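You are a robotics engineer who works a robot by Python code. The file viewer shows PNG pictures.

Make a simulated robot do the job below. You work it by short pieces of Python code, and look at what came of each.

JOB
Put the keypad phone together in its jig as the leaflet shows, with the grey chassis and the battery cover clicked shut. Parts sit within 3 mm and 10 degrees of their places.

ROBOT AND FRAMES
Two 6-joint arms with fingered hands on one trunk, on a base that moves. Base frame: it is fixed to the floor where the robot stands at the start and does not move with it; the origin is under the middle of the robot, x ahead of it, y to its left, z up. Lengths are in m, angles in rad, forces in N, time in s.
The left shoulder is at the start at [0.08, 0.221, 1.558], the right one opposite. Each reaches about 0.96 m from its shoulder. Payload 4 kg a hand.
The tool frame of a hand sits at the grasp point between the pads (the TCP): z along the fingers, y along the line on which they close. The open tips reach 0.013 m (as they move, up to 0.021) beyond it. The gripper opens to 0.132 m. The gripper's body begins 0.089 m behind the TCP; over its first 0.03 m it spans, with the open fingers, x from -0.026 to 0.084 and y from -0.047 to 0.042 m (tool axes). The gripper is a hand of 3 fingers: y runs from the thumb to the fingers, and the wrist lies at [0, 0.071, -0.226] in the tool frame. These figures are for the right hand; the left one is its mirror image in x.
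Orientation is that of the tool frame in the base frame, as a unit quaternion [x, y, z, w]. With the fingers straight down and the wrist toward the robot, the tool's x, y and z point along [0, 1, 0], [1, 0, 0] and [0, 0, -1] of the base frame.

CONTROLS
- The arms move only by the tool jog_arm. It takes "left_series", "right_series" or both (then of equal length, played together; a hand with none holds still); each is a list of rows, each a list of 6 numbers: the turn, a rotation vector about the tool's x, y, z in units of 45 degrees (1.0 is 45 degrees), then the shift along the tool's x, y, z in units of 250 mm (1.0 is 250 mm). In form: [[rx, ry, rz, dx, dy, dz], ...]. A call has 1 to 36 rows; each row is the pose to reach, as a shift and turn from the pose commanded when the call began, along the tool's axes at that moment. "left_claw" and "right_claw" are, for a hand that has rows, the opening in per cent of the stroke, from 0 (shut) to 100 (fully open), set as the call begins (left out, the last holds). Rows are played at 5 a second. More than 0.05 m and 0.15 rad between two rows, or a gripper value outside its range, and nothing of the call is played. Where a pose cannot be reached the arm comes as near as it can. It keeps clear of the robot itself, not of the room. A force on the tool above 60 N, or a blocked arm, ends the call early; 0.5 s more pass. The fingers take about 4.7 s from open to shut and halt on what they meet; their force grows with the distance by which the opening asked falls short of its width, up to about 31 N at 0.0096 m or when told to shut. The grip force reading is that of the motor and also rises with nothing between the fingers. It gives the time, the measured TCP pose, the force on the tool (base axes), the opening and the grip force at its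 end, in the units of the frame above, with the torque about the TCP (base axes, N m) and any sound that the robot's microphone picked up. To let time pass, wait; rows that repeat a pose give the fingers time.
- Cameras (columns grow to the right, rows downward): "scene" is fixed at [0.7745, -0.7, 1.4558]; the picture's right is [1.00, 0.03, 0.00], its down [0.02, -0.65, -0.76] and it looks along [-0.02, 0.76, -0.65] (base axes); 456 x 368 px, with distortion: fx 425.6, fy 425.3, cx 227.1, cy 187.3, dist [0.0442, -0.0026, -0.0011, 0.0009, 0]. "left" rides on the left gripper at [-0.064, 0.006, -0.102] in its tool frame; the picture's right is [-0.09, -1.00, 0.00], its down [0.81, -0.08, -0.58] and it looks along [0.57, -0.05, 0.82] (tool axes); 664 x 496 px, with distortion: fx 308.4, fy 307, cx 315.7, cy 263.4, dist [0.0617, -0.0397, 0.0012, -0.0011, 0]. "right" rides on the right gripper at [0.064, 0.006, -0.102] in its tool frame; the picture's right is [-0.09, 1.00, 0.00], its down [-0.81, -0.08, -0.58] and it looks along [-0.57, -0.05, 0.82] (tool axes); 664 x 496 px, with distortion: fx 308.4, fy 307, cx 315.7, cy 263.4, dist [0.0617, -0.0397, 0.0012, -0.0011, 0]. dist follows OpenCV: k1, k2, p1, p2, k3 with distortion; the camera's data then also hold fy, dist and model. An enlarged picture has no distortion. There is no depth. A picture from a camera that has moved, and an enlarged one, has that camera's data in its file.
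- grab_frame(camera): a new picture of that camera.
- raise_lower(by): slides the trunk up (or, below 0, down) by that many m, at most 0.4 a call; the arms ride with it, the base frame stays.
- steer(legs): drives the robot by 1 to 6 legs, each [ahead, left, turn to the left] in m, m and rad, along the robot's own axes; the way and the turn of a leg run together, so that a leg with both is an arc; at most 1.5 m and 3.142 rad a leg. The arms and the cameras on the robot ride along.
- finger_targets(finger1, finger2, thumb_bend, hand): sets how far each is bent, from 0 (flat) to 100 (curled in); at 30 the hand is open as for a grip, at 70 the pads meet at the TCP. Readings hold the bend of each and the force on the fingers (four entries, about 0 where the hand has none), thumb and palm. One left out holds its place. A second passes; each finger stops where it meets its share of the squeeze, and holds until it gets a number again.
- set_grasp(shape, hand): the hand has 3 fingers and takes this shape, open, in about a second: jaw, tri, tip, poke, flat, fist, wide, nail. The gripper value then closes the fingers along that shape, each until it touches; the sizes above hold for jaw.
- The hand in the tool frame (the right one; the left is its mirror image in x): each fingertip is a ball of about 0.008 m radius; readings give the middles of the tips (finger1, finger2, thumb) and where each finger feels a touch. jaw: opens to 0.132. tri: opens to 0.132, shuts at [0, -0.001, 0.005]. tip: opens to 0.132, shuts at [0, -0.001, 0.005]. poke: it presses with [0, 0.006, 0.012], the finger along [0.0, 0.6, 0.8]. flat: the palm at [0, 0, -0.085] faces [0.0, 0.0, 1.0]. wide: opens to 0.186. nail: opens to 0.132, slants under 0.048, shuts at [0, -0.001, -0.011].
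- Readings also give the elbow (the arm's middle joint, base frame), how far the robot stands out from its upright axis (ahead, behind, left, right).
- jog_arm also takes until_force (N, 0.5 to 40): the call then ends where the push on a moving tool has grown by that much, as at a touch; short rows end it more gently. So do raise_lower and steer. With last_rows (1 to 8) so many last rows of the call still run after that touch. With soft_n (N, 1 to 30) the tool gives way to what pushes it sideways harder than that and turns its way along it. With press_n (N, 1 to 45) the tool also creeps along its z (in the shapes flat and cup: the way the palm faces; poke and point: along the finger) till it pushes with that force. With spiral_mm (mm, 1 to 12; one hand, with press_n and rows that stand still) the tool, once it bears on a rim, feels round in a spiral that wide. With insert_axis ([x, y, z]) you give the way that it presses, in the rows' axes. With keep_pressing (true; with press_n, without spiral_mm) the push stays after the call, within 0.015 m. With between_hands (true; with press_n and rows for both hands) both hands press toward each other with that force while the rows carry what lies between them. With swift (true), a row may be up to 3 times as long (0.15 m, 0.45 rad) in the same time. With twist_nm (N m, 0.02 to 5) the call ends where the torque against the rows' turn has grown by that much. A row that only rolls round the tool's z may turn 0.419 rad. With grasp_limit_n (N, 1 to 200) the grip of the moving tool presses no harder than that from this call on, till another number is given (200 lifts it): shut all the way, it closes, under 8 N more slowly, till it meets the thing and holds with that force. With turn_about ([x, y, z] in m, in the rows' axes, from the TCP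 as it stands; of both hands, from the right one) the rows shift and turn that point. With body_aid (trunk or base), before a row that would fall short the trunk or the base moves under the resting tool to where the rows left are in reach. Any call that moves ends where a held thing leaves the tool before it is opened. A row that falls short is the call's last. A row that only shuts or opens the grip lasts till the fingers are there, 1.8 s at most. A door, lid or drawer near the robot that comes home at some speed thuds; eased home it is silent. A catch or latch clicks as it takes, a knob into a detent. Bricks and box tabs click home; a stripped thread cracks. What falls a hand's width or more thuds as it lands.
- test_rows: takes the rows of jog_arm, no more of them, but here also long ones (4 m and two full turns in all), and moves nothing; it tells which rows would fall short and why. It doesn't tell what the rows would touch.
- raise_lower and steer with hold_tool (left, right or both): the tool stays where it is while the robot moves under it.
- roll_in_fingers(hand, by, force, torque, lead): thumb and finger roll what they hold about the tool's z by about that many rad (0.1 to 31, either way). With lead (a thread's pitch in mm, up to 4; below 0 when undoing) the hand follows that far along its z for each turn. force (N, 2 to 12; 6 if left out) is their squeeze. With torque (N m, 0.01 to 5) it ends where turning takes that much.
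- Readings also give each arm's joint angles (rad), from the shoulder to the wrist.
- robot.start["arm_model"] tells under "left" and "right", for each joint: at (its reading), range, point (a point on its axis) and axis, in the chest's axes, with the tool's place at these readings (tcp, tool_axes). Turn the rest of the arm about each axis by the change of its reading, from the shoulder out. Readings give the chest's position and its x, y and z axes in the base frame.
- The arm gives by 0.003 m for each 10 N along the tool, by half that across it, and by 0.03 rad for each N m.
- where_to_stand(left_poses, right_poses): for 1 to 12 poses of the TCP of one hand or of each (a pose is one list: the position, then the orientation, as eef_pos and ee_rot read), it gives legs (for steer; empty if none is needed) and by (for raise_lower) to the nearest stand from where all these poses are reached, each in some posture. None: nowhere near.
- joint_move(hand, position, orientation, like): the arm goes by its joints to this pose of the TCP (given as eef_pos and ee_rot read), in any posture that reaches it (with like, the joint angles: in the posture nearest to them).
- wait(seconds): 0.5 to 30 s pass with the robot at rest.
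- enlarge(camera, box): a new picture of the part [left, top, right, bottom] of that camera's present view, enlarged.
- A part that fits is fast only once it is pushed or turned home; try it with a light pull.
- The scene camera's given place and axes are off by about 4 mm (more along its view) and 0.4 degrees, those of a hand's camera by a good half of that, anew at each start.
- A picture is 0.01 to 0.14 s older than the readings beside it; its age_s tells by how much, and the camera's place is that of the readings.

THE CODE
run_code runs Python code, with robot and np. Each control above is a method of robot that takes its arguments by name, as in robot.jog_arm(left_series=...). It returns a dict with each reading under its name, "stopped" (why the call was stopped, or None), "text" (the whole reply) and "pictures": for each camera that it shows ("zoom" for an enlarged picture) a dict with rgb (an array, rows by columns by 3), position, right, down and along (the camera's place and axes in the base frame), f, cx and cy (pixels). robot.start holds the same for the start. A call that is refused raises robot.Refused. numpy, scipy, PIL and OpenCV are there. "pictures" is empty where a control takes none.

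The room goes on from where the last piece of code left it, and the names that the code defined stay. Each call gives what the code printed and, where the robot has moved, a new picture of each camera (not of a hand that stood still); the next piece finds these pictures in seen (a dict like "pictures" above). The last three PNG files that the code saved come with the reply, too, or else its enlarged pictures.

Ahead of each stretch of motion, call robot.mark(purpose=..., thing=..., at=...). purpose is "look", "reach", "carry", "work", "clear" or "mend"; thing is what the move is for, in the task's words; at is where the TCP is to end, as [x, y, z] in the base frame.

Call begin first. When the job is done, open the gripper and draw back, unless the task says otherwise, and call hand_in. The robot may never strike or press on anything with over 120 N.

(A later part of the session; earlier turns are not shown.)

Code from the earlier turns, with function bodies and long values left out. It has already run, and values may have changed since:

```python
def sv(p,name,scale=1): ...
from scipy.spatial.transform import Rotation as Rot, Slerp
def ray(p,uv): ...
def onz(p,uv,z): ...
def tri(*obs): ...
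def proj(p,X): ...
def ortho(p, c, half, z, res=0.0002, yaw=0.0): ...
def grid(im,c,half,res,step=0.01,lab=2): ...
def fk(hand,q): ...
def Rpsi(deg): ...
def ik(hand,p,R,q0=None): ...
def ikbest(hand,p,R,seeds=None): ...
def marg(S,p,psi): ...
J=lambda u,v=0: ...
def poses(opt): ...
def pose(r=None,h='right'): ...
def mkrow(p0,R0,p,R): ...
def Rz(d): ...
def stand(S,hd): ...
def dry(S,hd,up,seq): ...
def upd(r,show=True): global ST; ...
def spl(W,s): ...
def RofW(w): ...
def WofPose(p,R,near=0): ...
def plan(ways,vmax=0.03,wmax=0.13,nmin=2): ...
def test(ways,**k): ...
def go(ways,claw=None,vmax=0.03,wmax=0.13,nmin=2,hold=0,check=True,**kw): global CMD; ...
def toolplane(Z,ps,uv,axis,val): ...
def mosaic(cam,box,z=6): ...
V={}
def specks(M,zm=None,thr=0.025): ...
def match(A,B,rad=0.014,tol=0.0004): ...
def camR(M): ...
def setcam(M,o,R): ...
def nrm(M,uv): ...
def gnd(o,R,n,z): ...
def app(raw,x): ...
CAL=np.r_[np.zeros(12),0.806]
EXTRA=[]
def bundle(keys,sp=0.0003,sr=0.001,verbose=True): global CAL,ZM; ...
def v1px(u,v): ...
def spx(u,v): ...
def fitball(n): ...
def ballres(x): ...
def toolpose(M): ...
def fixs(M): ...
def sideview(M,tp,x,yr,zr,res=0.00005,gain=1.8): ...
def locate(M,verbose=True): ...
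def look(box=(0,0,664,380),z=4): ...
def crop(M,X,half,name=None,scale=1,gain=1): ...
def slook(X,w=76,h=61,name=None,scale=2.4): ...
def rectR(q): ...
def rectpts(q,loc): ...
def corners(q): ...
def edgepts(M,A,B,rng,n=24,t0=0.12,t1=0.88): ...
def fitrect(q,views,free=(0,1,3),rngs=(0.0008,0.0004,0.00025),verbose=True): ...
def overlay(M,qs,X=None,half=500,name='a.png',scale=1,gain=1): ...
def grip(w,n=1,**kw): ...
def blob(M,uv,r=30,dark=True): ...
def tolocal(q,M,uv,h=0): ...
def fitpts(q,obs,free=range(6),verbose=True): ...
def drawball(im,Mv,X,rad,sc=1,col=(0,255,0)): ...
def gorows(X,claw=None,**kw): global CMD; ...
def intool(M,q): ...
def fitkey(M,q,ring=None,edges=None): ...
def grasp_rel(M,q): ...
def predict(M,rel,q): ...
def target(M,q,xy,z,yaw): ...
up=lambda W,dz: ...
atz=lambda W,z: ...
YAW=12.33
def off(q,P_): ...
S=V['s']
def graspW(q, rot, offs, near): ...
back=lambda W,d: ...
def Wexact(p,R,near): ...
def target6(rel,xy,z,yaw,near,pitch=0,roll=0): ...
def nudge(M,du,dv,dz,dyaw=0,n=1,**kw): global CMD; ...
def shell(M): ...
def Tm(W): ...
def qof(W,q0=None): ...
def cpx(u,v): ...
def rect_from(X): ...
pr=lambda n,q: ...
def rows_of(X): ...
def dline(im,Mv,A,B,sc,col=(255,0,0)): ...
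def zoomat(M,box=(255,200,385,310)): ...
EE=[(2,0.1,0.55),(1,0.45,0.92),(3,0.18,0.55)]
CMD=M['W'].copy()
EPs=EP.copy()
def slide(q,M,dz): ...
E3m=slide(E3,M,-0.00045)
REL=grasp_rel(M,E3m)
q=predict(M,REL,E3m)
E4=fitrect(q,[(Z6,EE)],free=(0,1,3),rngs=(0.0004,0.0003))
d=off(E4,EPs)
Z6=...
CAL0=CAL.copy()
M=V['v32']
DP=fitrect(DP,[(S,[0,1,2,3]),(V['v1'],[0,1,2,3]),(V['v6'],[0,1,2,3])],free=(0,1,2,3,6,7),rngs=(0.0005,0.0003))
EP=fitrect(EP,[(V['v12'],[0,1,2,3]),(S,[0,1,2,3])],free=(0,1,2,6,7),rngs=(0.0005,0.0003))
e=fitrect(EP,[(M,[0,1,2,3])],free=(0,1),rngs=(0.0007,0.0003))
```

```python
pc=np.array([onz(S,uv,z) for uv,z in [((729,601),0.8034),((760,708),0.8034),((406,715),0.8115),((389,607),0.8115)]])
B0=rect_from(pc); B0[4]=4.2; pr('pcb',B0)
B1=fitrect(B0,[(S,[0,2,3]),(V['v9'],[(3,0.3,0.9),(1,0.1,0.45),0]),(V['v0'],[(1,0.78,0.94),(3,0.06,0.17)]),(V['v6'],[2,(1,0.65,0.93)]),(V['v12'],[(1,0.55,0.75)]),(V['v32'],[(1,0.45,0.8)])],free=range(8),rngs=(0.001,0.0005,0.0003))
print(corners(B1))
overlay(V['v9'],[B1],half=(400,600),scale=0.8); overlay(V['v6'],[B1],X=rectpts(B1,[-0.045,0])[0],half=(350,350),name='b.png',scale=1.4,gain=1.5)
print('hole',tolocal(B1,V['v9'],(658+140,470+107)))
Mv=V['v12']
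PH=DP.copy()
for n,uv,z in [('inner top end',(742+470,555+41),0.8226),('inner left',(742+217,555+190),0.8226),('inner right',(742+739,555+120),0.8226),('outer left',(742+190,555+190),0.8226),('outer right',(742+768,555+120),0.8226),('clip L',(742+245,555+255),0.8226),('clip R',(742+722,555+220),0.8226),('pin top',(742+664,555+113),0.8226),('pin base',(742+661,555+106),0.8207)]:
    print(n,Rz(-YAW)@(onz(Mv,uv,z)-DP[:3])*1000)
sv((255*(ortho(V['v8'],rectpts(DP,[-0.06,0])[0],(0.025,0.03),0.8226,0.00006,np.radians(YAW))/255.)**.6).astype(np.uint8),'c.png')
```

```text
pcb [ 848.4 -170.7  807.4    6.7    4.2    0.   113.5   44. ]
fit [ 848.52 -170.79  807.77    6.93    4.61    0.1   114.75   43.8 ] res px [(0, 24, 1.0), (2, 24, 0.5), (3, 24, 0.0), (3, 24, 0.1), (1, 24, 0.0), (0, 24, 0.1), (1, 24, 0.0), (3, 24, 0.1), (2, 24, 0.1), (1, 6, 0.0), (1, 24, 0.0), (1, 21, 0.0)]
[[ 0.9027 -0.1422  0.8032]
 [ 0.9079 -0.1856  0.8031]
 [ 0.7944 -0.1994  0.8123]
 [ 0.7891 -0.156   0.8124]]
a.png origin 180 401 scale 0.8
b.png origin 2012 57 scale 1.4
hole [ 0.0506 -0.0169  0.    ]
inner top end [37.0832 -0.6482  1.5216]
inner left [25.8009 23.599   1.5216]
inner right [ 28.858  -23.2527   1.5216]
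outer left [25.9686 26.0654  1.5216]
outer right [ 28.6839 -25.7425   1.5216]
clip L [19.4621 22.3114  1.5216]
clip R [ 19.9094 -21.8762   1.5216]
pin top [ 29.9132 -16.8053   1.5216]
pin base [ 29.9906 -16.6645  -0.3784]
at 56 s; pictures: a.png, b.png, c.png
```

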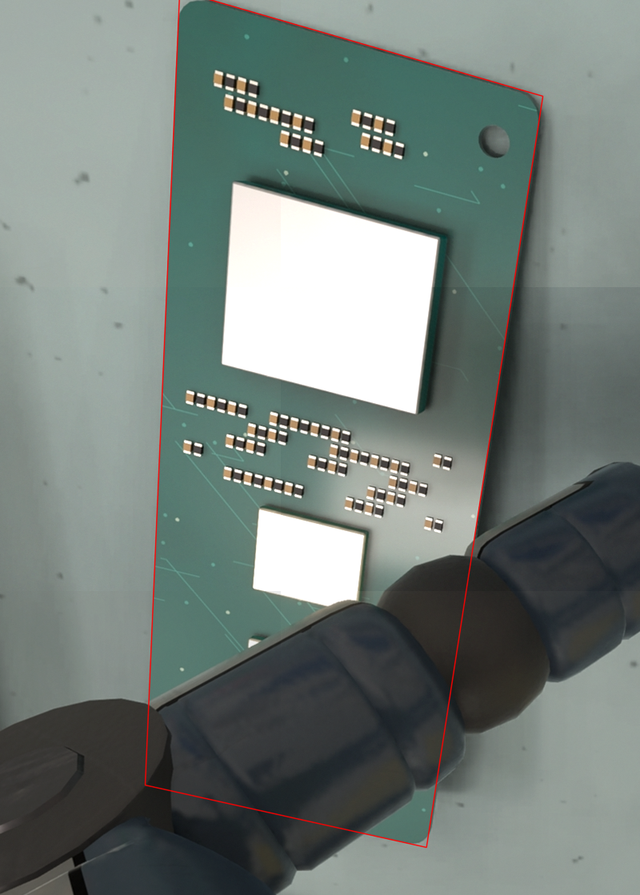

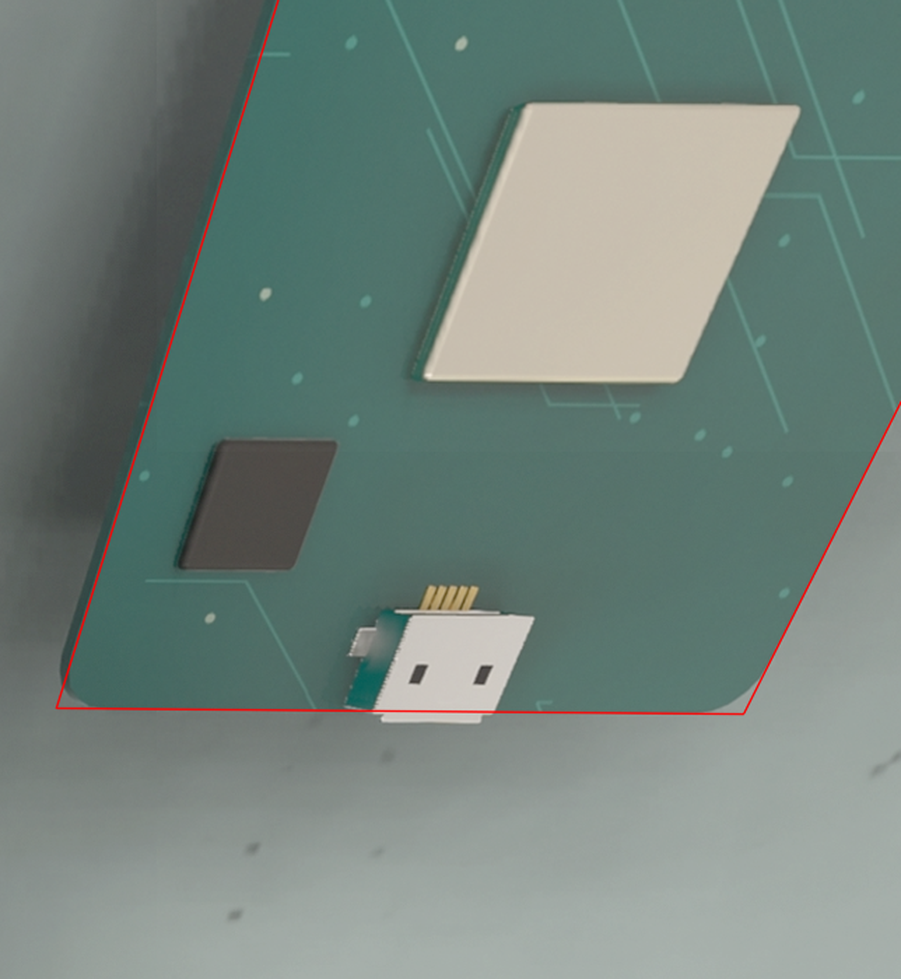

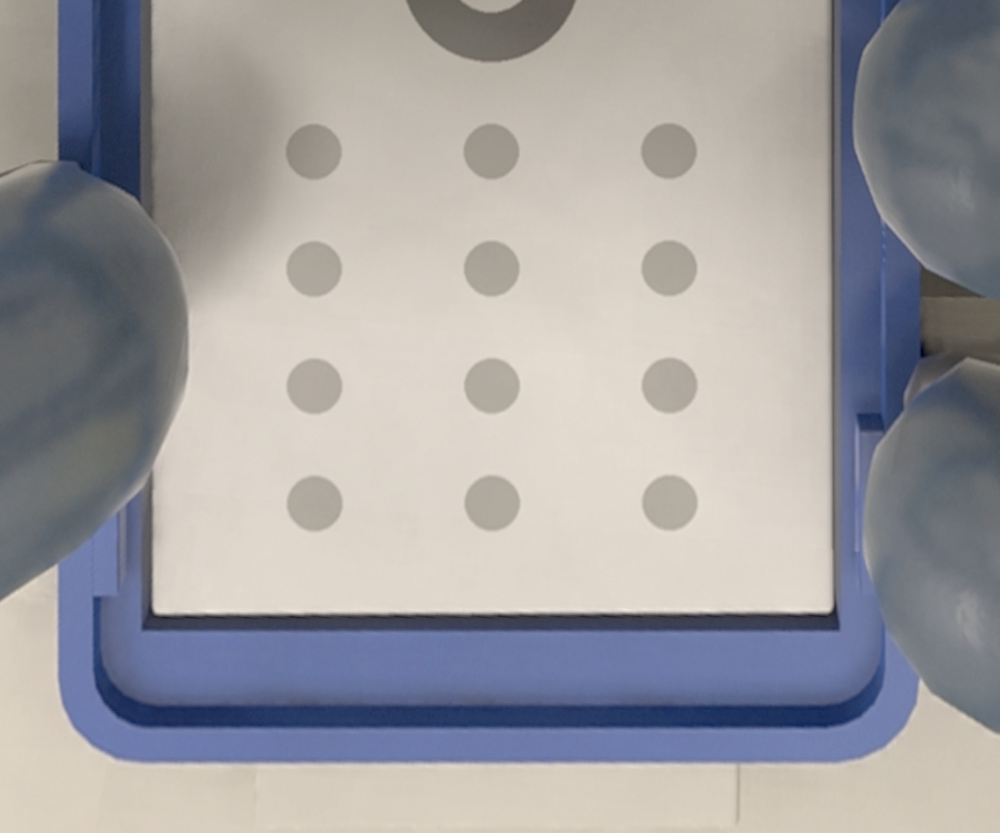

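```python
def plan(ways,vmax=0.03,wmax=0.13,nmin=2):
    W=[CMD]+[np.r_[w,[0,0]][:6] if len(w)==4 else np.array(w,float) for w in ways]
    s=np.linspace(0,1,400); X=spl(W,s)
    d=np.maximum(np.linalg.norm(np.diff(X[:,:3],axis=0),axis=1)/vmax,np.radians(np.linalg.norm(np.diff(X[:,3:],axis=0),axis=1))/wmax)
    L=np.r_[0,np.cumsum(d)]+s*1e-9
    for n in range(max(nmin,3),37):
        v=np.array([min(1,(i+1)/3,[0.03,0.2,0.55,0.9,1][min(n-1-i,4)]) for i in range(n)])
        if v.sum()>=L[-1]: break
    u=np.cumsum(v)/v.sum()
    return spl(W,np.interp(u*L[-1],L,s))
CMD=M['W'].copy()
G=graspW(B1,90,[0,-0.0013,-0.0043],97); print(G)
robot.mark(purpose='reach',thing='circuit board',at=list(G[:3]))
go([atz(CMD,0.848),back(G,0.045),G],claw=0.043,vmax=0.016)
M=look(); print(intool(M,B1)*1000, Rot.from_matrix(Rpsi(90)@grasp_rel(M,B1)[1]).as_rotvec(degrees=True)); overlay(M,[B1],half=(600,800),scale=0.8);
```

```text
[ 0.848  -0.1695  0.8035 96.9247 -0.1009  4.6102]
t 59.2 p [ 0.8482 -0.1692  0.8052] psi 97.00 z [-0.0756 -0.0086 -0.9971] F [-0.1, -1.0, -0.1] w 0.0432 g 0.1 stop None
   tips [[0.0118, 0.0296, -0.0113], [-0.0115, 0.0283, -0.01], [0.0002, -0.0312, -0.0121]] ff [0.0, 0.0, 0.0, 0.1, 0.1, 0.0]
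    right joints allow a turn about the tool's z of: [4.363, -1.745]
    err [ 0.0002  0.0003  0.0017  0.0777  0.0638 -0.247 ]
specks 66 of 85 rms 0.051 
 tool [ 0.8484 -0.1701  0.8043 97.0235  0.053   4.5791] 
 vs cam reading [-1.7125 -0.935   0.1601 -0.0415 -0.0224  0.0652] 
 vs cmd [ 0.3724 -0.5279  0.8635  0.0988  0.154  -0.0311]
v33
[ 0.235  -0.7419 -3.4118] [ 0.1617  0.0311 -0.0924]
a.png origin 650 207 scale 0.8
at 59 s; pictures: scene, right, a.png
```

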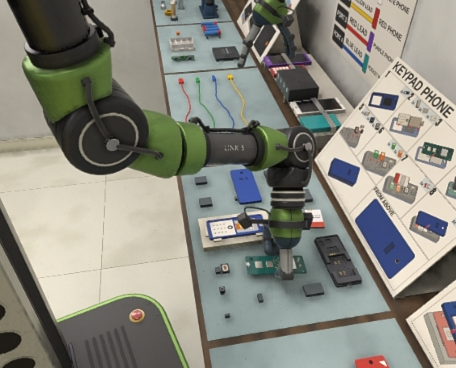

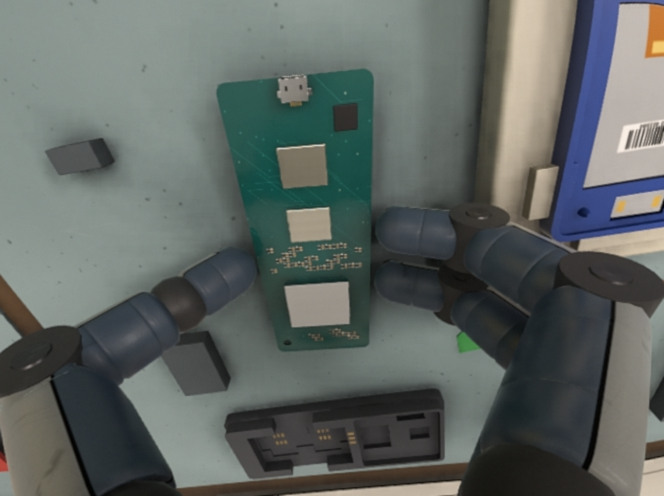

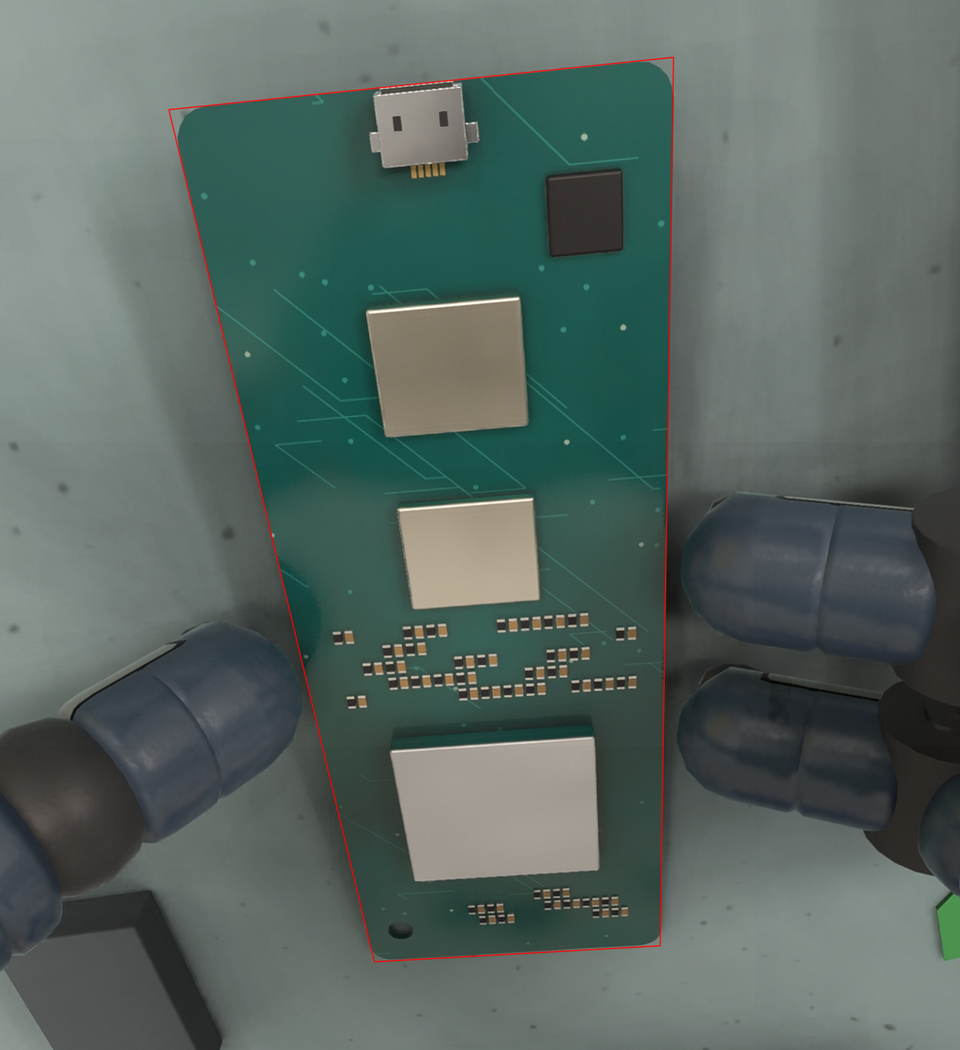

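```python
B1=fitrect(B1,[(M,[0,(1,0.05,0.3),(1,0.55,0.95),3,(2,0.1,0.35),(2,0.65,0.9)]),(S,[0,3]),(V['v9'],[(3,0.3,0.9)]),(V['v0'],[(1,0.78,0.94)]),(V['v6'],[(2,0.1,0.3),(2,0.7,0.9)]),(V['v12'],[(1,0.55,0.75)])],free=range(8),rngs=(0.0004,0.0003))
t=intool(M,B1)*1000; print(t)
def nudge(M,du,dv,dz,dyaw=0,**kw):
    global CMD
    CMD=M['W'].copy(); T=CMD.copy(); T[:3]+=Rz(YAW)@np.array([du,dv,dz])/1000; T[3]+=dyaw
    return gorows([CMD+(T-CMD)*f for f in (0.7,0.93,0.99,1)],**kw)
nudge(M,0,0.3,-4.3-t[2])
M=look(); t=intool(M,B1)*1000; print(t)
BE=[0,(1,0.05,0.25),(1,0.6,0.95),(3,0.05,0.33),(3,0.85,0.95),(2,0.1,0.35),(2,0.65,0.9)]
if -5.0<t[2]<-3.9:
    grip(0.029,grasp_limit_n=5); M=look()
    B2=fitrect(B1,[(M,BE)],free=range(6),rngs=(0.0012,0.0006,0.0003)); print(intool(M,B2)*1000); overlay(M,[B2],half=(600,800),scale=0.7)
```

```text
fit [ 848.37 -170.76  807.81    6.91    4.67   -0.02  114.38   43.77] res px [(0, 24, 0.2), (1, 24, 0.1), (1, 24, 0.1), (3, 24, 0.1), (2, 24, 0.0), (2, 24, 0.3), (0, 24, 0.2), (3, 24, 0.0), (3, 24, 0.2), (1, 24, 0.3), (2, 24, 0.1), (2, 24, 0.3), (1, 24, 0.0)]
[ 0.3803 -0.6858 -3.4471]
t 60.1 p [ 0.8481 -0.169   0.8024] psi 97.00 z [-0.0756 -0.0086 -0.9971] F [0.2, -0.2, 1.0] w 0.0432 g 0.0 stop None
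   tips [[0.0118, 0.0296, -0.0113], [-0.0115, 0.0283, -0.01], [0.0002, -0.0312, -0.0121]] ff [0.0, 0.0, 0.0, 0.1, 0.0, 0.0]
    right joints allow a turn about the tool's z of: [4.363, -1.745]
    err [-0.0002  0.0008 -0.0011 -0.0211 -0.0902 -0.2159]
specks 65 of 79 rms 0.049 
 tool [ 0.8482 -0.1695  0.8027 97.0102  0.0573  4.575 ] 
 vs cam reading [-1.6715 -0.8184  1.4521 -0.083   0.0004  0.0206] 
 vs cmd [-0.1748  0.2752 -0.7966 -0.0133  0.0042 -0.004 ]
v34
[ 0.3443 -1.2809 -5.1041]
at 60 s; pictures: scene, 1011_zoom.png, 1012_zoom.png, 1013_zoom.png
```

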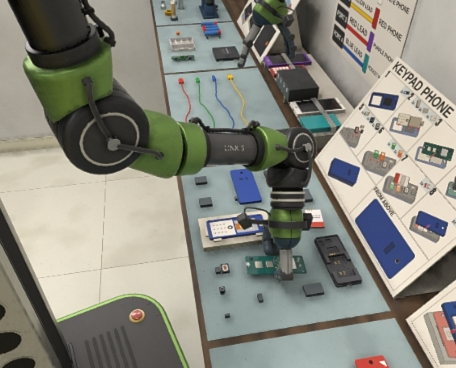

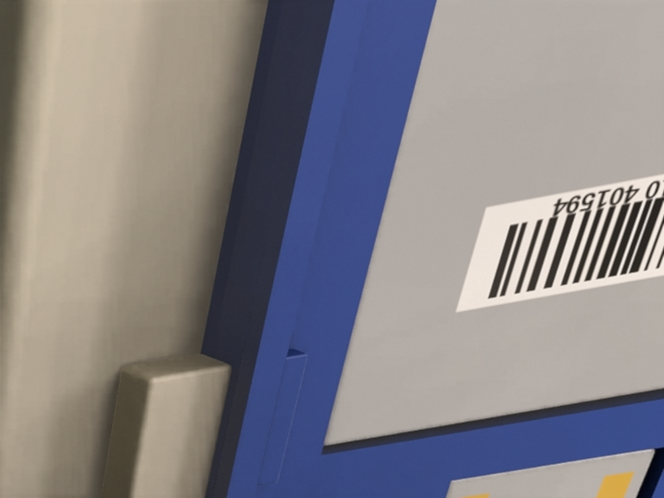

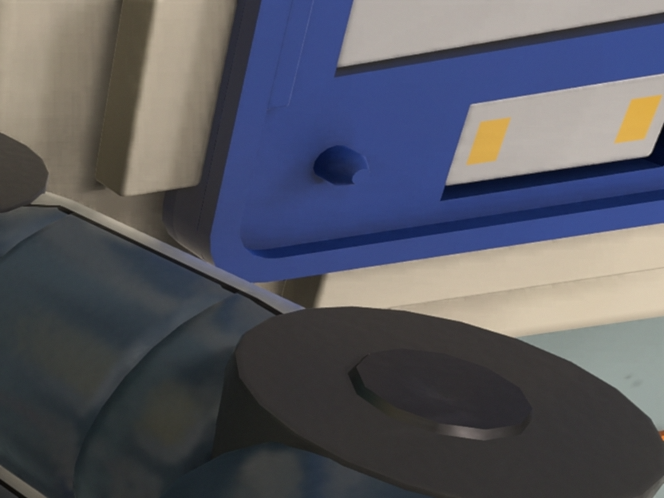

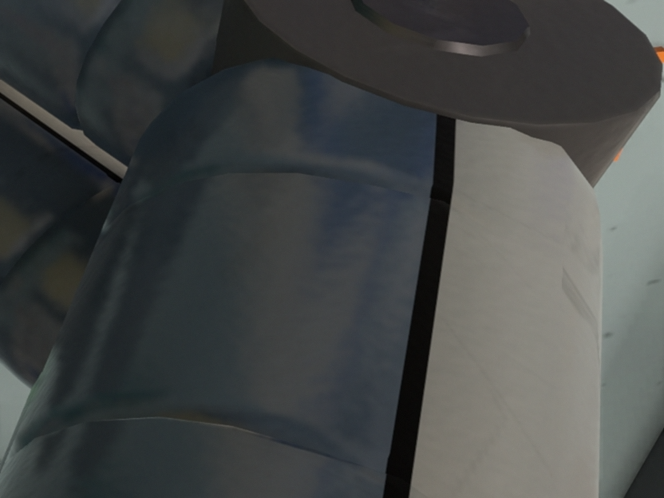

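```python
def sync(M,g=0.35):
    global CMD
    CMD=CMD+(M['W']-CMD)*np.array([g,g,g,.7,.7,.7])
sync(M,0.6)
grip(0.029,grasp_limit_n=5); M=look()
B2=fitrect(B1,[(M,BE)],free=range(6),rngs=(0.0012,0.0006,0.0003)); print(intool(M,B2)*1000); overlay(M,[B2],half=(600,800),scale=0.7);
```

```text
t 61.2 p [ 0.8477 -0.1686  0.8028] psi 97.00 z [-0.0756 -0.0086 -0.9971] F [-0.1, -0.2, 1.0] w 0.033 g 4.9 stop None
   tips [[0.0122, 0.024, -0.0107], [-0.0122, 0.0234, -0.0113], [0.0001, -0.024, -0.0132]] ff [1.5, 2.1, 0.0, 0.1, 3.8, 0.0]
    right_mean force: [0.09, 0.02, 0.76] | right_touch: [[0.0077, 0.0199, -0.0034], [-0.0131, 0.0195, -0.0041], [-0.0023, -0.0239, -0.0049]] | right joints allow a turn about the tool's z of: [4.363, -1.745]
specks 67 of 84 rms 0.051 
 tool [ 0.8478 -0.169   0.8032 97.0312  0.0751  4.5696] 
 vs cam reading [-1.6435 -0.7065  1.6264 -0.0714 -0.0183  0.011 ] 
 vs cmd [-0.4411  0.564   0.1556  0.017   0.0192 -0.0067]
v35
fit [ 848.16 -170.52  808.03    7.12    4.63    0.54  114.38   43.77] res px [(0, 24, 0.0), (1, 24, 0.1), (1, 24, 0.1), (3, 24, 0.0), (3, 24, 0.1), (2, 24, 0.0), (2, 24, 0.0)]
[ 0.1962 -1.5173 -4.8595]
a.png origin 642 216 scale 0.7
at 61 s; pictures: scene, right, a.png
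```

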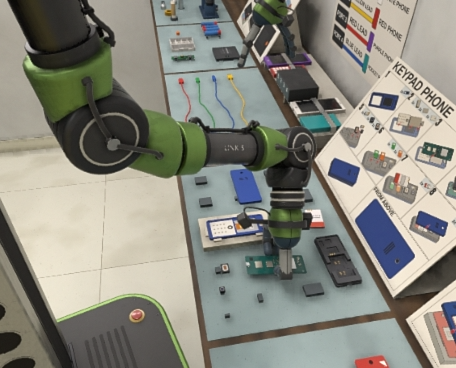

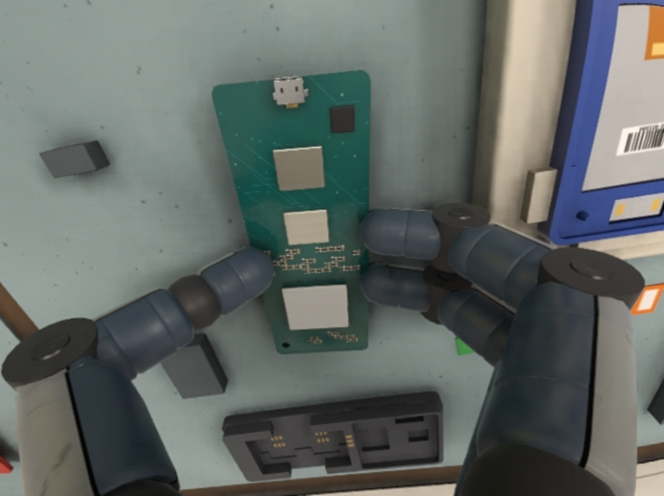

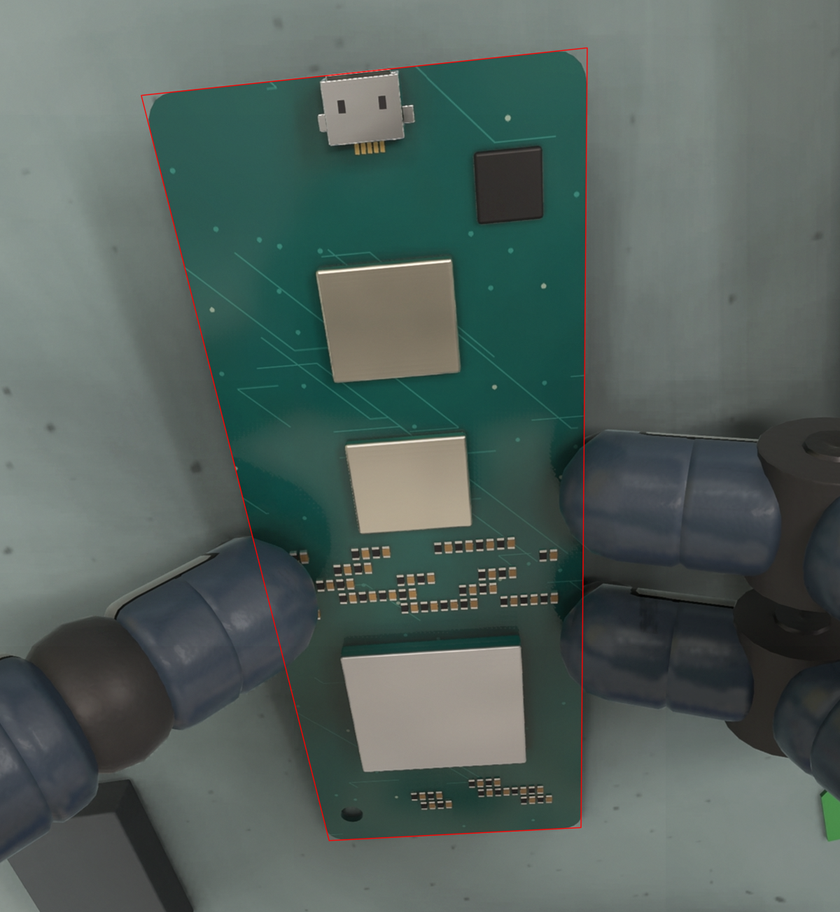

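```python
q=np.r_[rectpts(DP,[-0.0207,0])[0],YAW,0,0,0.120,0.0518]; q[2]=0.8226
SH0=fitrect(q,[(S,[0,3]),(V['v12'],[2,(1,0.04,0.16),(3,0.8,0.95),(1,0.65,0.93),(3,0.06,0.3)]),(V['v1'],[(1,0.2,0.85)])],free=(0,1,2,3,6,7),rngs=(0.0006,0.0003))
q=SH0.copy(); q[6:]=0.1156,0.047
SI0=fitrect(q,[(S,[(3,0.25,0.75)]),(V['v12'],[0,2,(1,0.04,0.08),(3,0.92,0.96)]),(V['v1'],[(1,0.25,0.75)])],free=(0,1,6,7),rngs=(0.0005,0.0003))
Sx=slook(SH0[:3],w=76,h=50)
q=SH0.copy(); q[:2]+=[0.0004,-0.0005]
SH=fitrect(q,[(Sx,[(3,0.05,0.3)]),(V['v32'],[(0,0.4,0.65),(1,0.2,0.6),(3,0.4,0.75)])],free=(0,1,3),rngs=(0.0005,0.0003)); off(SH,SH0)
overlay(V['v32'],[SH],X=DP[:3],half=(450,650),gain=1.5,scale=0.9); overlay(Sx,[SH],half=(228,150),scale=2.5,name='b.png');
```

```text
fit [771.02 -83.53 822.43  12.36   0.     0.   119.23  52.03] res px [(0, 24, 0.1), (3, 24, 0.7), (2, 24, 0.0), (1, 24, 0.1), (3, 24, 0.0), (1, 24, 1.4), (3, 24, 0.1), (1, 24, 0.1)]
fit [771.05 -83.51 822.43  12.36   0.     0.   115.09  46.91] res px [(3, 24, 0.3), (0, 24, 0.0), (2, 24, 0.0), (1, 24, 0.1), (3, 24, 0.0), (1, 1, 0.1)]
fit [771.33 -84.09 822.43  12.43   0.     0.   119.23  52.03] res px [(3, 24, 0.2), (0, 24, 0.1), (1, 24, 1.9), (3, 23, 0.4)]
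offset u 0.18 v -0.62 z 0.00 yaw 0.07
a.png origin 777 111 scale 0.9
b.png origin 1 4 scale 2.5
at 61 s; pictures: a.png, b.png
```

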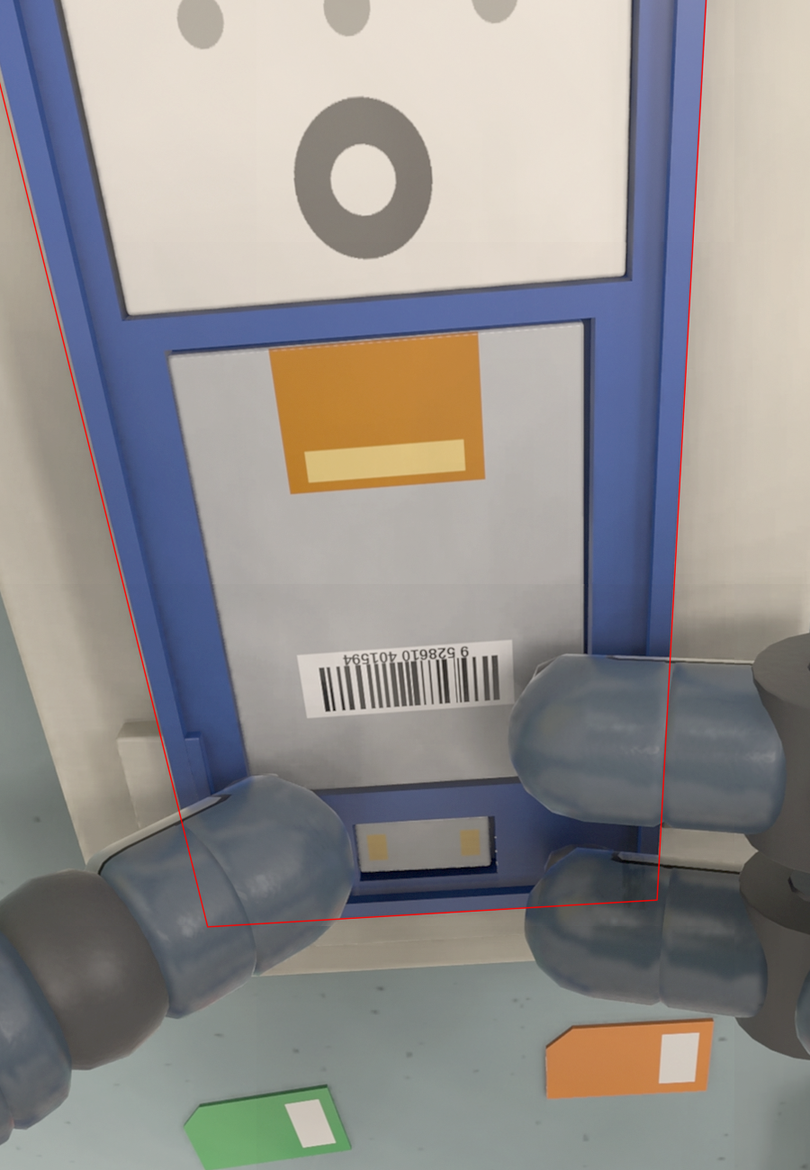

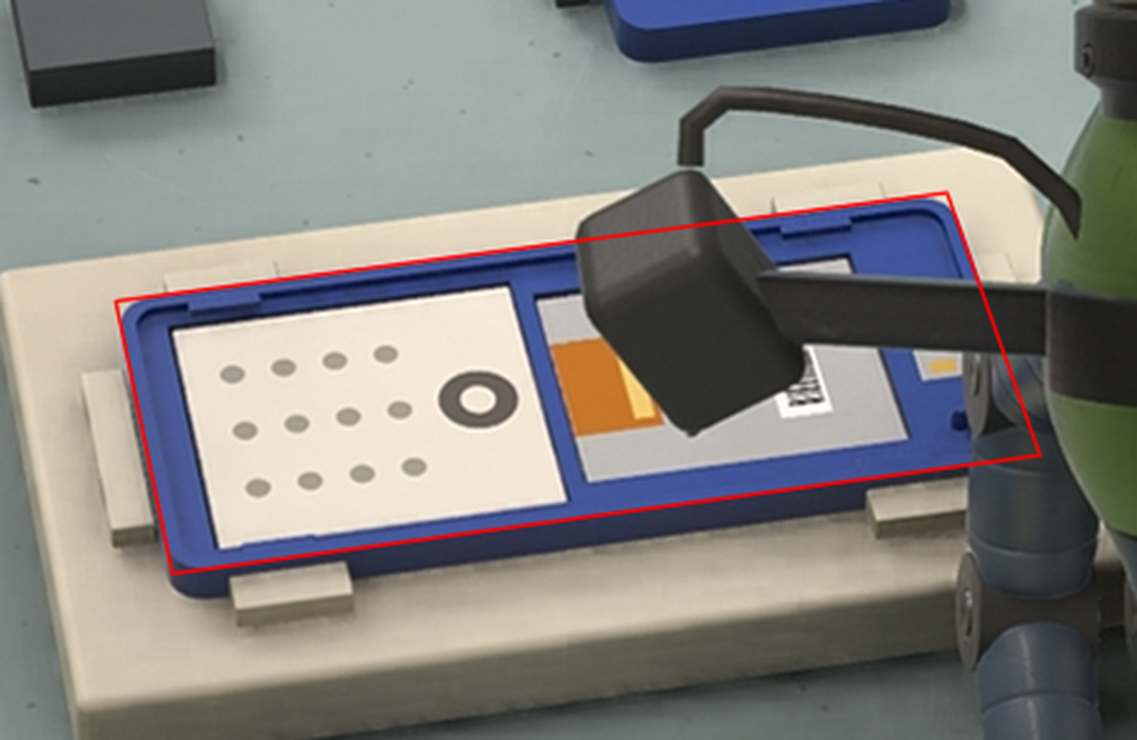

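```python
SH[1]+=0.0001; SH[7]=0.0518
REL=grasp_rel(M,B2)
T=target6(REL,SH,0.8285,SH[3],102); print(T)
robot.mark(purpose='carry',thing='circuit board',at=[T[0],T[1],0.821])
go([atz(CMD,0.848),atz(T,0.848),T],vmax=0.010)
M=look(); q=predict(M,REL,B2)
B3=fitrect(q,[(M,BE)],free=range(6),rngs=(0.0012,0.0006,0.0003)); print(intool(M,B3)*1000); off(B3,SH); overlay(M,[B3,SH],half=(600,800),scale=0.8,gain=1.3);
```

```text
[  0.7712  -0.0825   0.8236 102.3367   0.6126  -0.062 ]
t 65.4 p [ 0.772  -0.0817  0.8242] psi 102.05 z [-0.0038 -0.0024 -1.    ] F [-0.2, -0.3, 0.5] w 0.033 g 5.3 stop None
   tips [[0.0122, 0.024, -0.0107], [-0.0122, 0.0234, -0.0113], [0.0005, -0.0249, -0.0129]] ff [3.7, 3.0, 0.0, 0.0, 5.6, 0.1]
    right_touch: [[0.0089, 0.0203, -0.0038], [-0.0127, 0.0201, -0.0036], [0.0029, -0.0241, -0.0029]] | right joints allow a turn about the tool's z of: [4.014, -2.094]
    err [ 0.0008  0.0008  0.0006 -0.2887 -0.5228  0.3018]
specks 83 of 136 rms 0.066 
 tool [  0.7714  -0.0825   0.824  102.0482   0.0986   0.2235] 
 vs cam reading [-0.5177 -0.1967  0.7014  0.0196 -0.0789  0.0426] 
 vs cmd [ 0.1692  0.0137  0.3941 -0.2884 -0.514   0.2855]
v36
fit [771.55 -84.48 828.89  12.09   0.24   0.91 114.38  43.77] res px [(0, 24, 0.0), (1, 24, 0.1), (1, 24, 0.0), (3, 24, 0.1), (3, 24, 0.4), (2, 24, 0.3), (2, 24, 0.5)]
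[ 0.2633 -1.9761 -4.8653]
offset u 0.12 v -0.52 z 6.45 yaw -0.33
a.png origin 637 216 scale 0.8
at 65 s; pictures: scene, right, a.png
```

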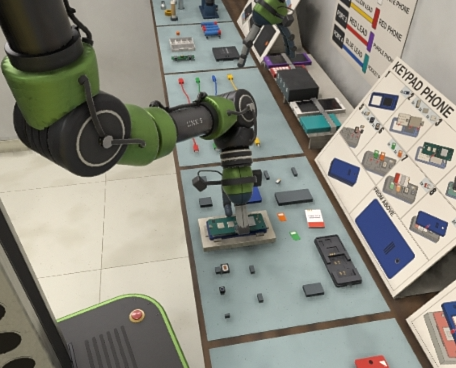

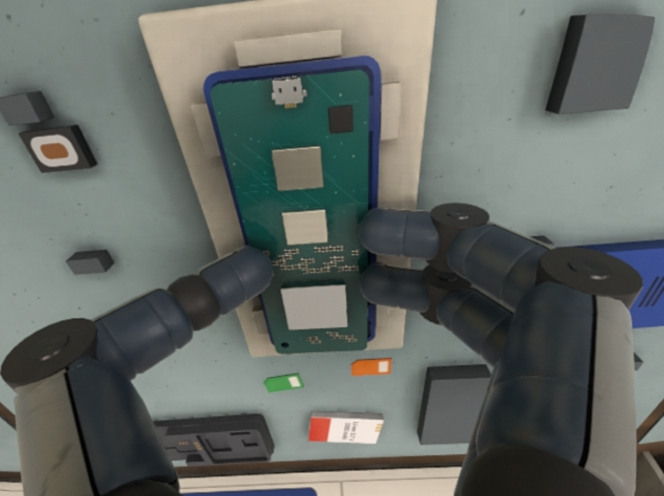

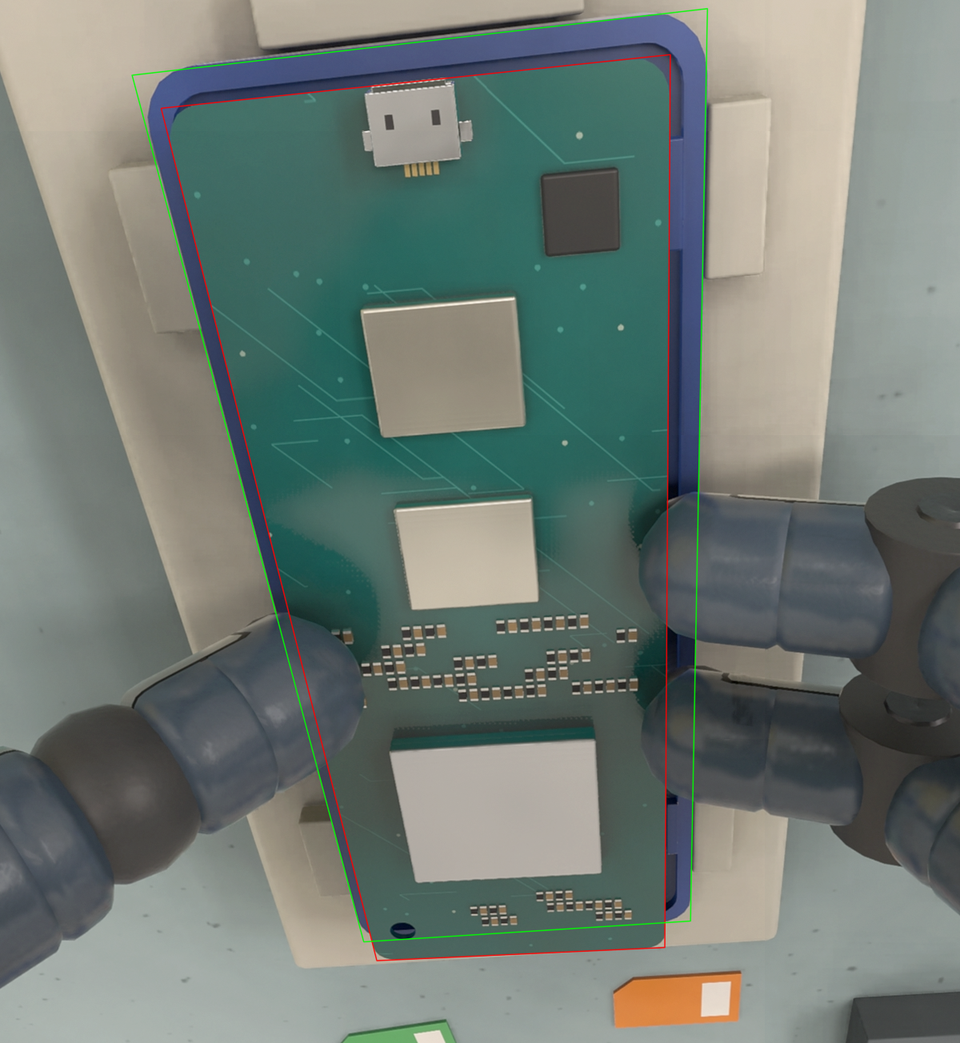

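```python
SE=[(3,0.05,0.33),(3,0.8,0.93),(1,0.6,0.95),(1,0.05,0.15)]
sh=fitrect(SH,[(M,SE+[2]),(V['v32'],[(0,0.4,0.65)])],free=(0,1,3,6,7),rngs=(0.0004,0.0003))
si=sh.copy(); si[6:]=SI0[6:]; si2=fitrect(si,[(M,[2,(3,0.2,0.33)])],free=(0,1),rngs=(0.0004,0.0003)); off(si2,sh)
SH=sh.copy(); SH[:2]=(sh[:2]+si2[:2])/2; off(B3,SH)
REL=grasp_rel(M,B3); sync(M,0.5)
T=target6(REL,SH,0.8257,SH[3],102,pitch=3.0); print(T,CMD)
go([T],nmin=5)
M=look(); B4=fitrect(predict(M,REL,B3),[(M,BE)],free=range(6),rngs=(0.0008,0.0004,0.0003)); print(intool(M,B4)*1000)
sh=fitrect(sh,[(M,SE+[2])],free=(0,1,3),rngs=(0.0006,0.0003)); off(sh,SH); off(B4,sh); overlay(M,[B4,sh],half=(600,800),scale=0.8,gain=1.3)
Z6=zoomat(M,(255,300,366,383)); sv(((Z6['rgb']/255.)**.6*255).astype(np.uint8),'b.png',1.5)
```

```text
fit [771.25 -83.94 822.43  12.34   0.     0.   119.32  51.71] res px [(3, 24, 0.2), (3, 24, 2.0), (1, 24, 0.0), (1, 24, 0.1), (2, 24, 0.2), (0, 24, 0.1)]
fit [771.15 -83.67 822.43  12.34   0.     0.   115.09  46.91] res px [(2, 24, 0.0), (3, 24, 0.2)]
offset u -0.04 v 0.28 z 0.00 yaw 0.00
offset u 0.20 v -0.73 z 6.45 yaw -0.24
[  0.7708  -0.082    0.8208 102.3184   1.008    2.9808] [  0.7713  -0.0825   0.8238 102.1348   0.2528   0.1378]
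t 66.8 p [ 0.7705 -0.0814  0.8209] psi 102.55 z [-0.0407 -0.0326 -0.9986] F [-0.4, 0.1, 0.3] w 0.0328 g 4.6 stop None
   tips [[0.0122, 0.024, -0.0107], [-0.0122, 0.0234, -0.0113], [0.0003, -0.024, -0.013]] ff [3.3, 3.0, 0.1, 0.0, 5.6, 0.0]
    right_touch: [[0.0093, 0.0193, -0.0041], [-0.0128, 0.0198, -0.0043], [0.0024, -0.024, -0.0032]] | right joints allow a turn about the tool's z of: [4.014, -1.92]
    err [-0.0003  0.0006  0.0001  0.1974  0.3117 -0.3005]
specks 74 of 122 rms 0.063 
 tool [  0.7708  -0.0818   0.8205 102.5271   1.3242   2.6583] 
 vs cam reading [ 0.3261 -0.6364  1.1019  0.0138 -0.02   -0.0241] 
 vs cmd [ 0.0003  0.1149 -0.3061  0.2087  0.3162 -0.3226]
v37
fit [771.13 -83.63 825.47  12.55   2.6   -0.01 114.38  43.77] res px [(0, 24, 0.2), (1, 24, 0.1), (1, 24, 0.0), (3, 24, 0.1), (3, 24, 0.1), (2, 24, 0.2), (2, 24, 0.2)]
[ 0.3009 -1.9239 -4.9315]
fit [771.18 -83.87 822.43  12.41   0.     0.   119.32  51.71] res px [(3, 24, 0.1), (3, 24, 0.2), (1, 24, 0.1), (1, 24, 0.0), (2, 24, 0.3)]
offset u -0.04 v -0.06 z 0.00 yaw 0.07
offset u 0.01 v 0.25 z 3.04 yaw 0.14
a.png origin 637 216 scale 0.8
at 67 s; pictures: scene, right, a.png, b.png
```

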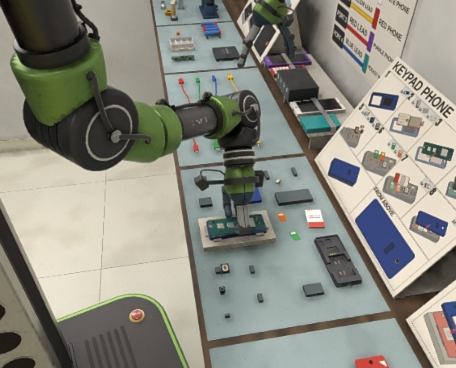

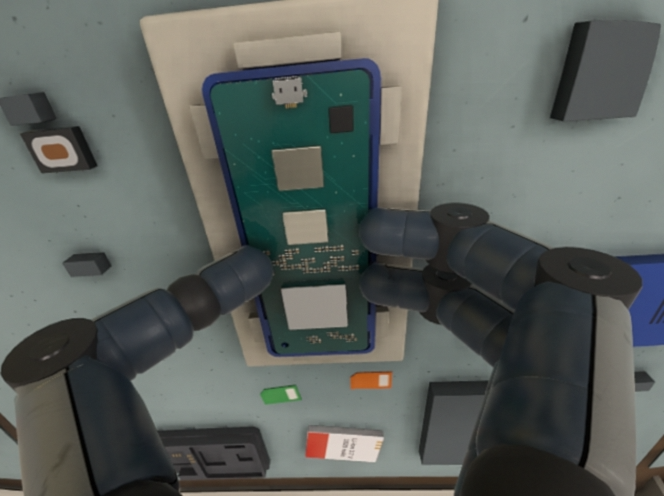

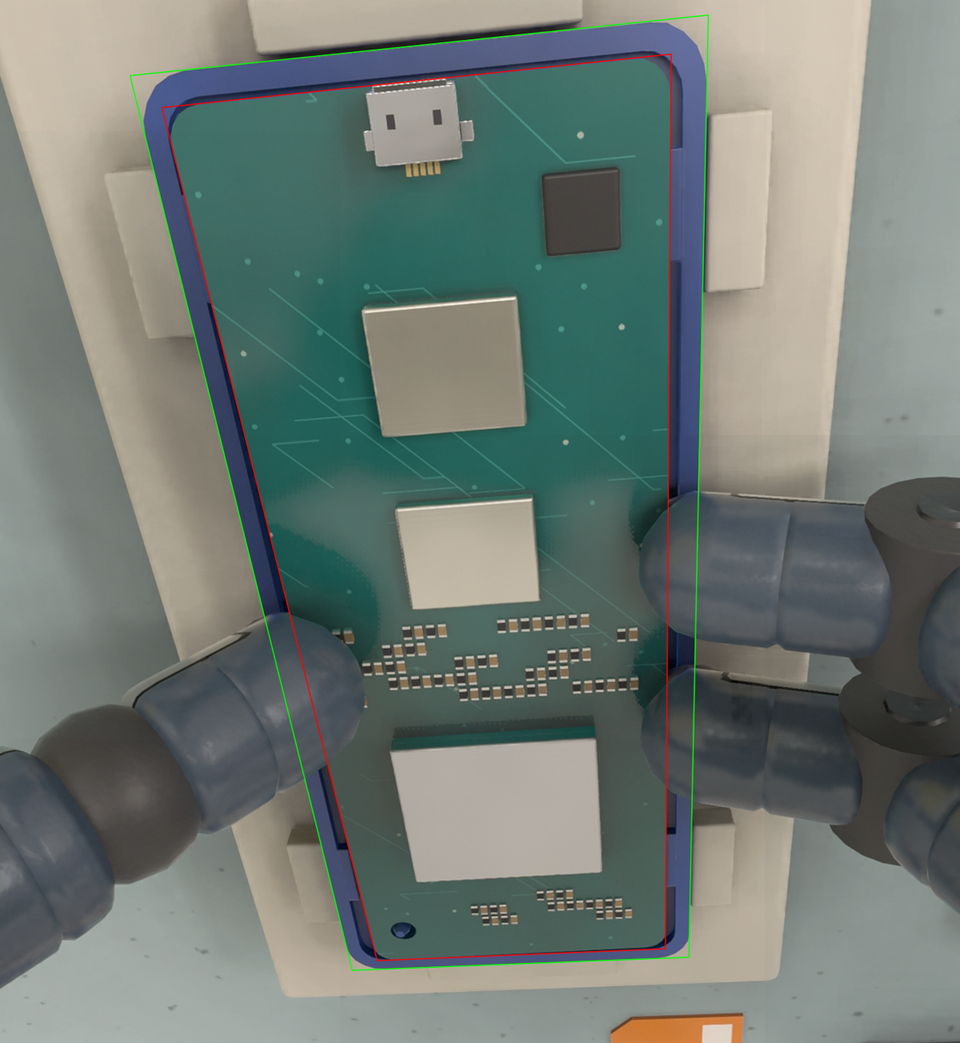

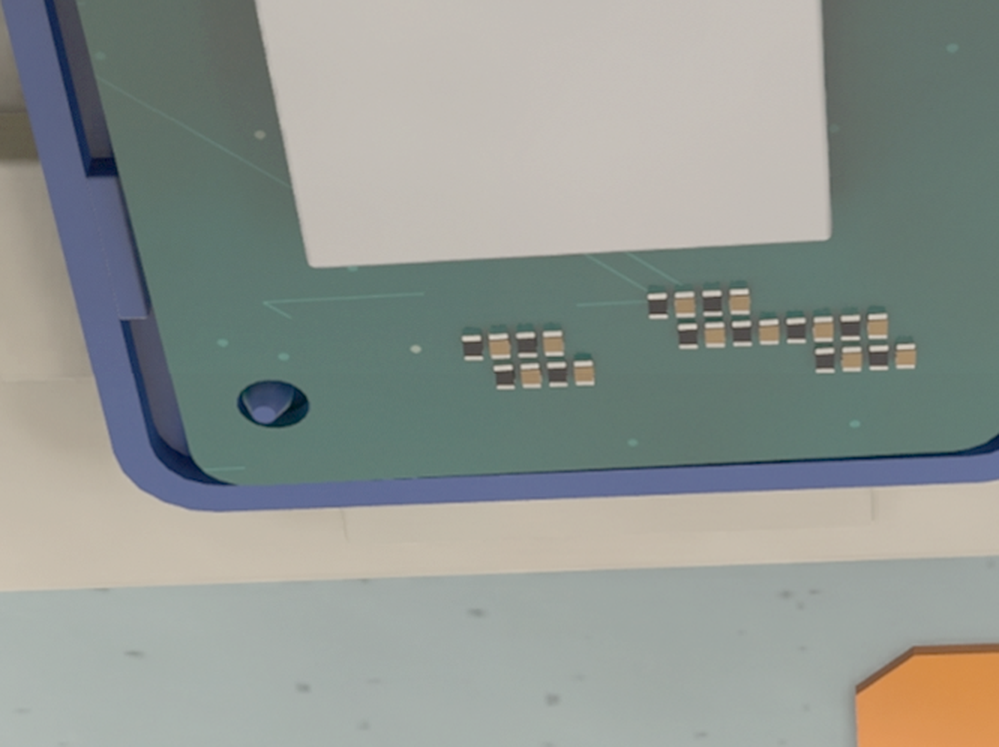

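```python
sync(M)
robot.mark(purpose='clear',thing='circuit board',at=list(M['W'][:3]))
grip(0.041); M=look()
q=B4.copy(); q[2]=0.8218; q[4:6]=0
BE2=[0,(1,0.05,0.25),(1,0.6,0.95),(3,0.05,0.45),(3,0.85,0.95),(2,0.1,0.35),(2,0.65,0.9)]
sh=fitrect(sh,[(M,SE+[2])],free=(0,1,3),rngs=(0.0006,0.0003))
crop(M,sh[:3],(500,800),'a.png',0.85,1.4);
```

```text
t 68.0 p [ 0.7706 -0.0815  0.8208] psi 102.55 z [-0.0407 -0.0326 -0.9986] F [-0.6, -0.1, 0.9] w 0.0402 g 0.0 stop None
   tips [[0.0122, 0.0273, -0.0104], [-0.012, 0.0286, -0.011], [0.0004, -0.0277, -0.0129]] ff [0.1, 0.8, 0.0, 0.0, 0.0, 0.0]
    right_mean force: [-0.2, 0.03, 0.39] | right_touch: [-, [-0.0157, 0.0243, -0.0029], -] | right joints allow a turn about the tool's z of: [4.014, -1.92]
specks 68 of 115 rms 0.058 
 tool [  0.771   -0.0819   0.8203 102.499    1.2687   2.6007] 
 vs cam reading [ 0.4236 -0.6219  1.0951  0.0193 -0.0224 -0.0301] 
 vs cmd [ 0.1715 -0.0315 -0.3602  0.0345  0.0394 -0.1544]
v38
fit [771.02 -83.53 822.43  12.51   0.     0.   119.32  51.71] res px [(3, 24, 0.4), (3, 24, 0.1), (1, 24, 0.0), (1, 24, 0.0), (2, 24, 0.4)]
a.png origin 741 198 scale 0.85
at 68 s; pictures: scene, right, a.png
```

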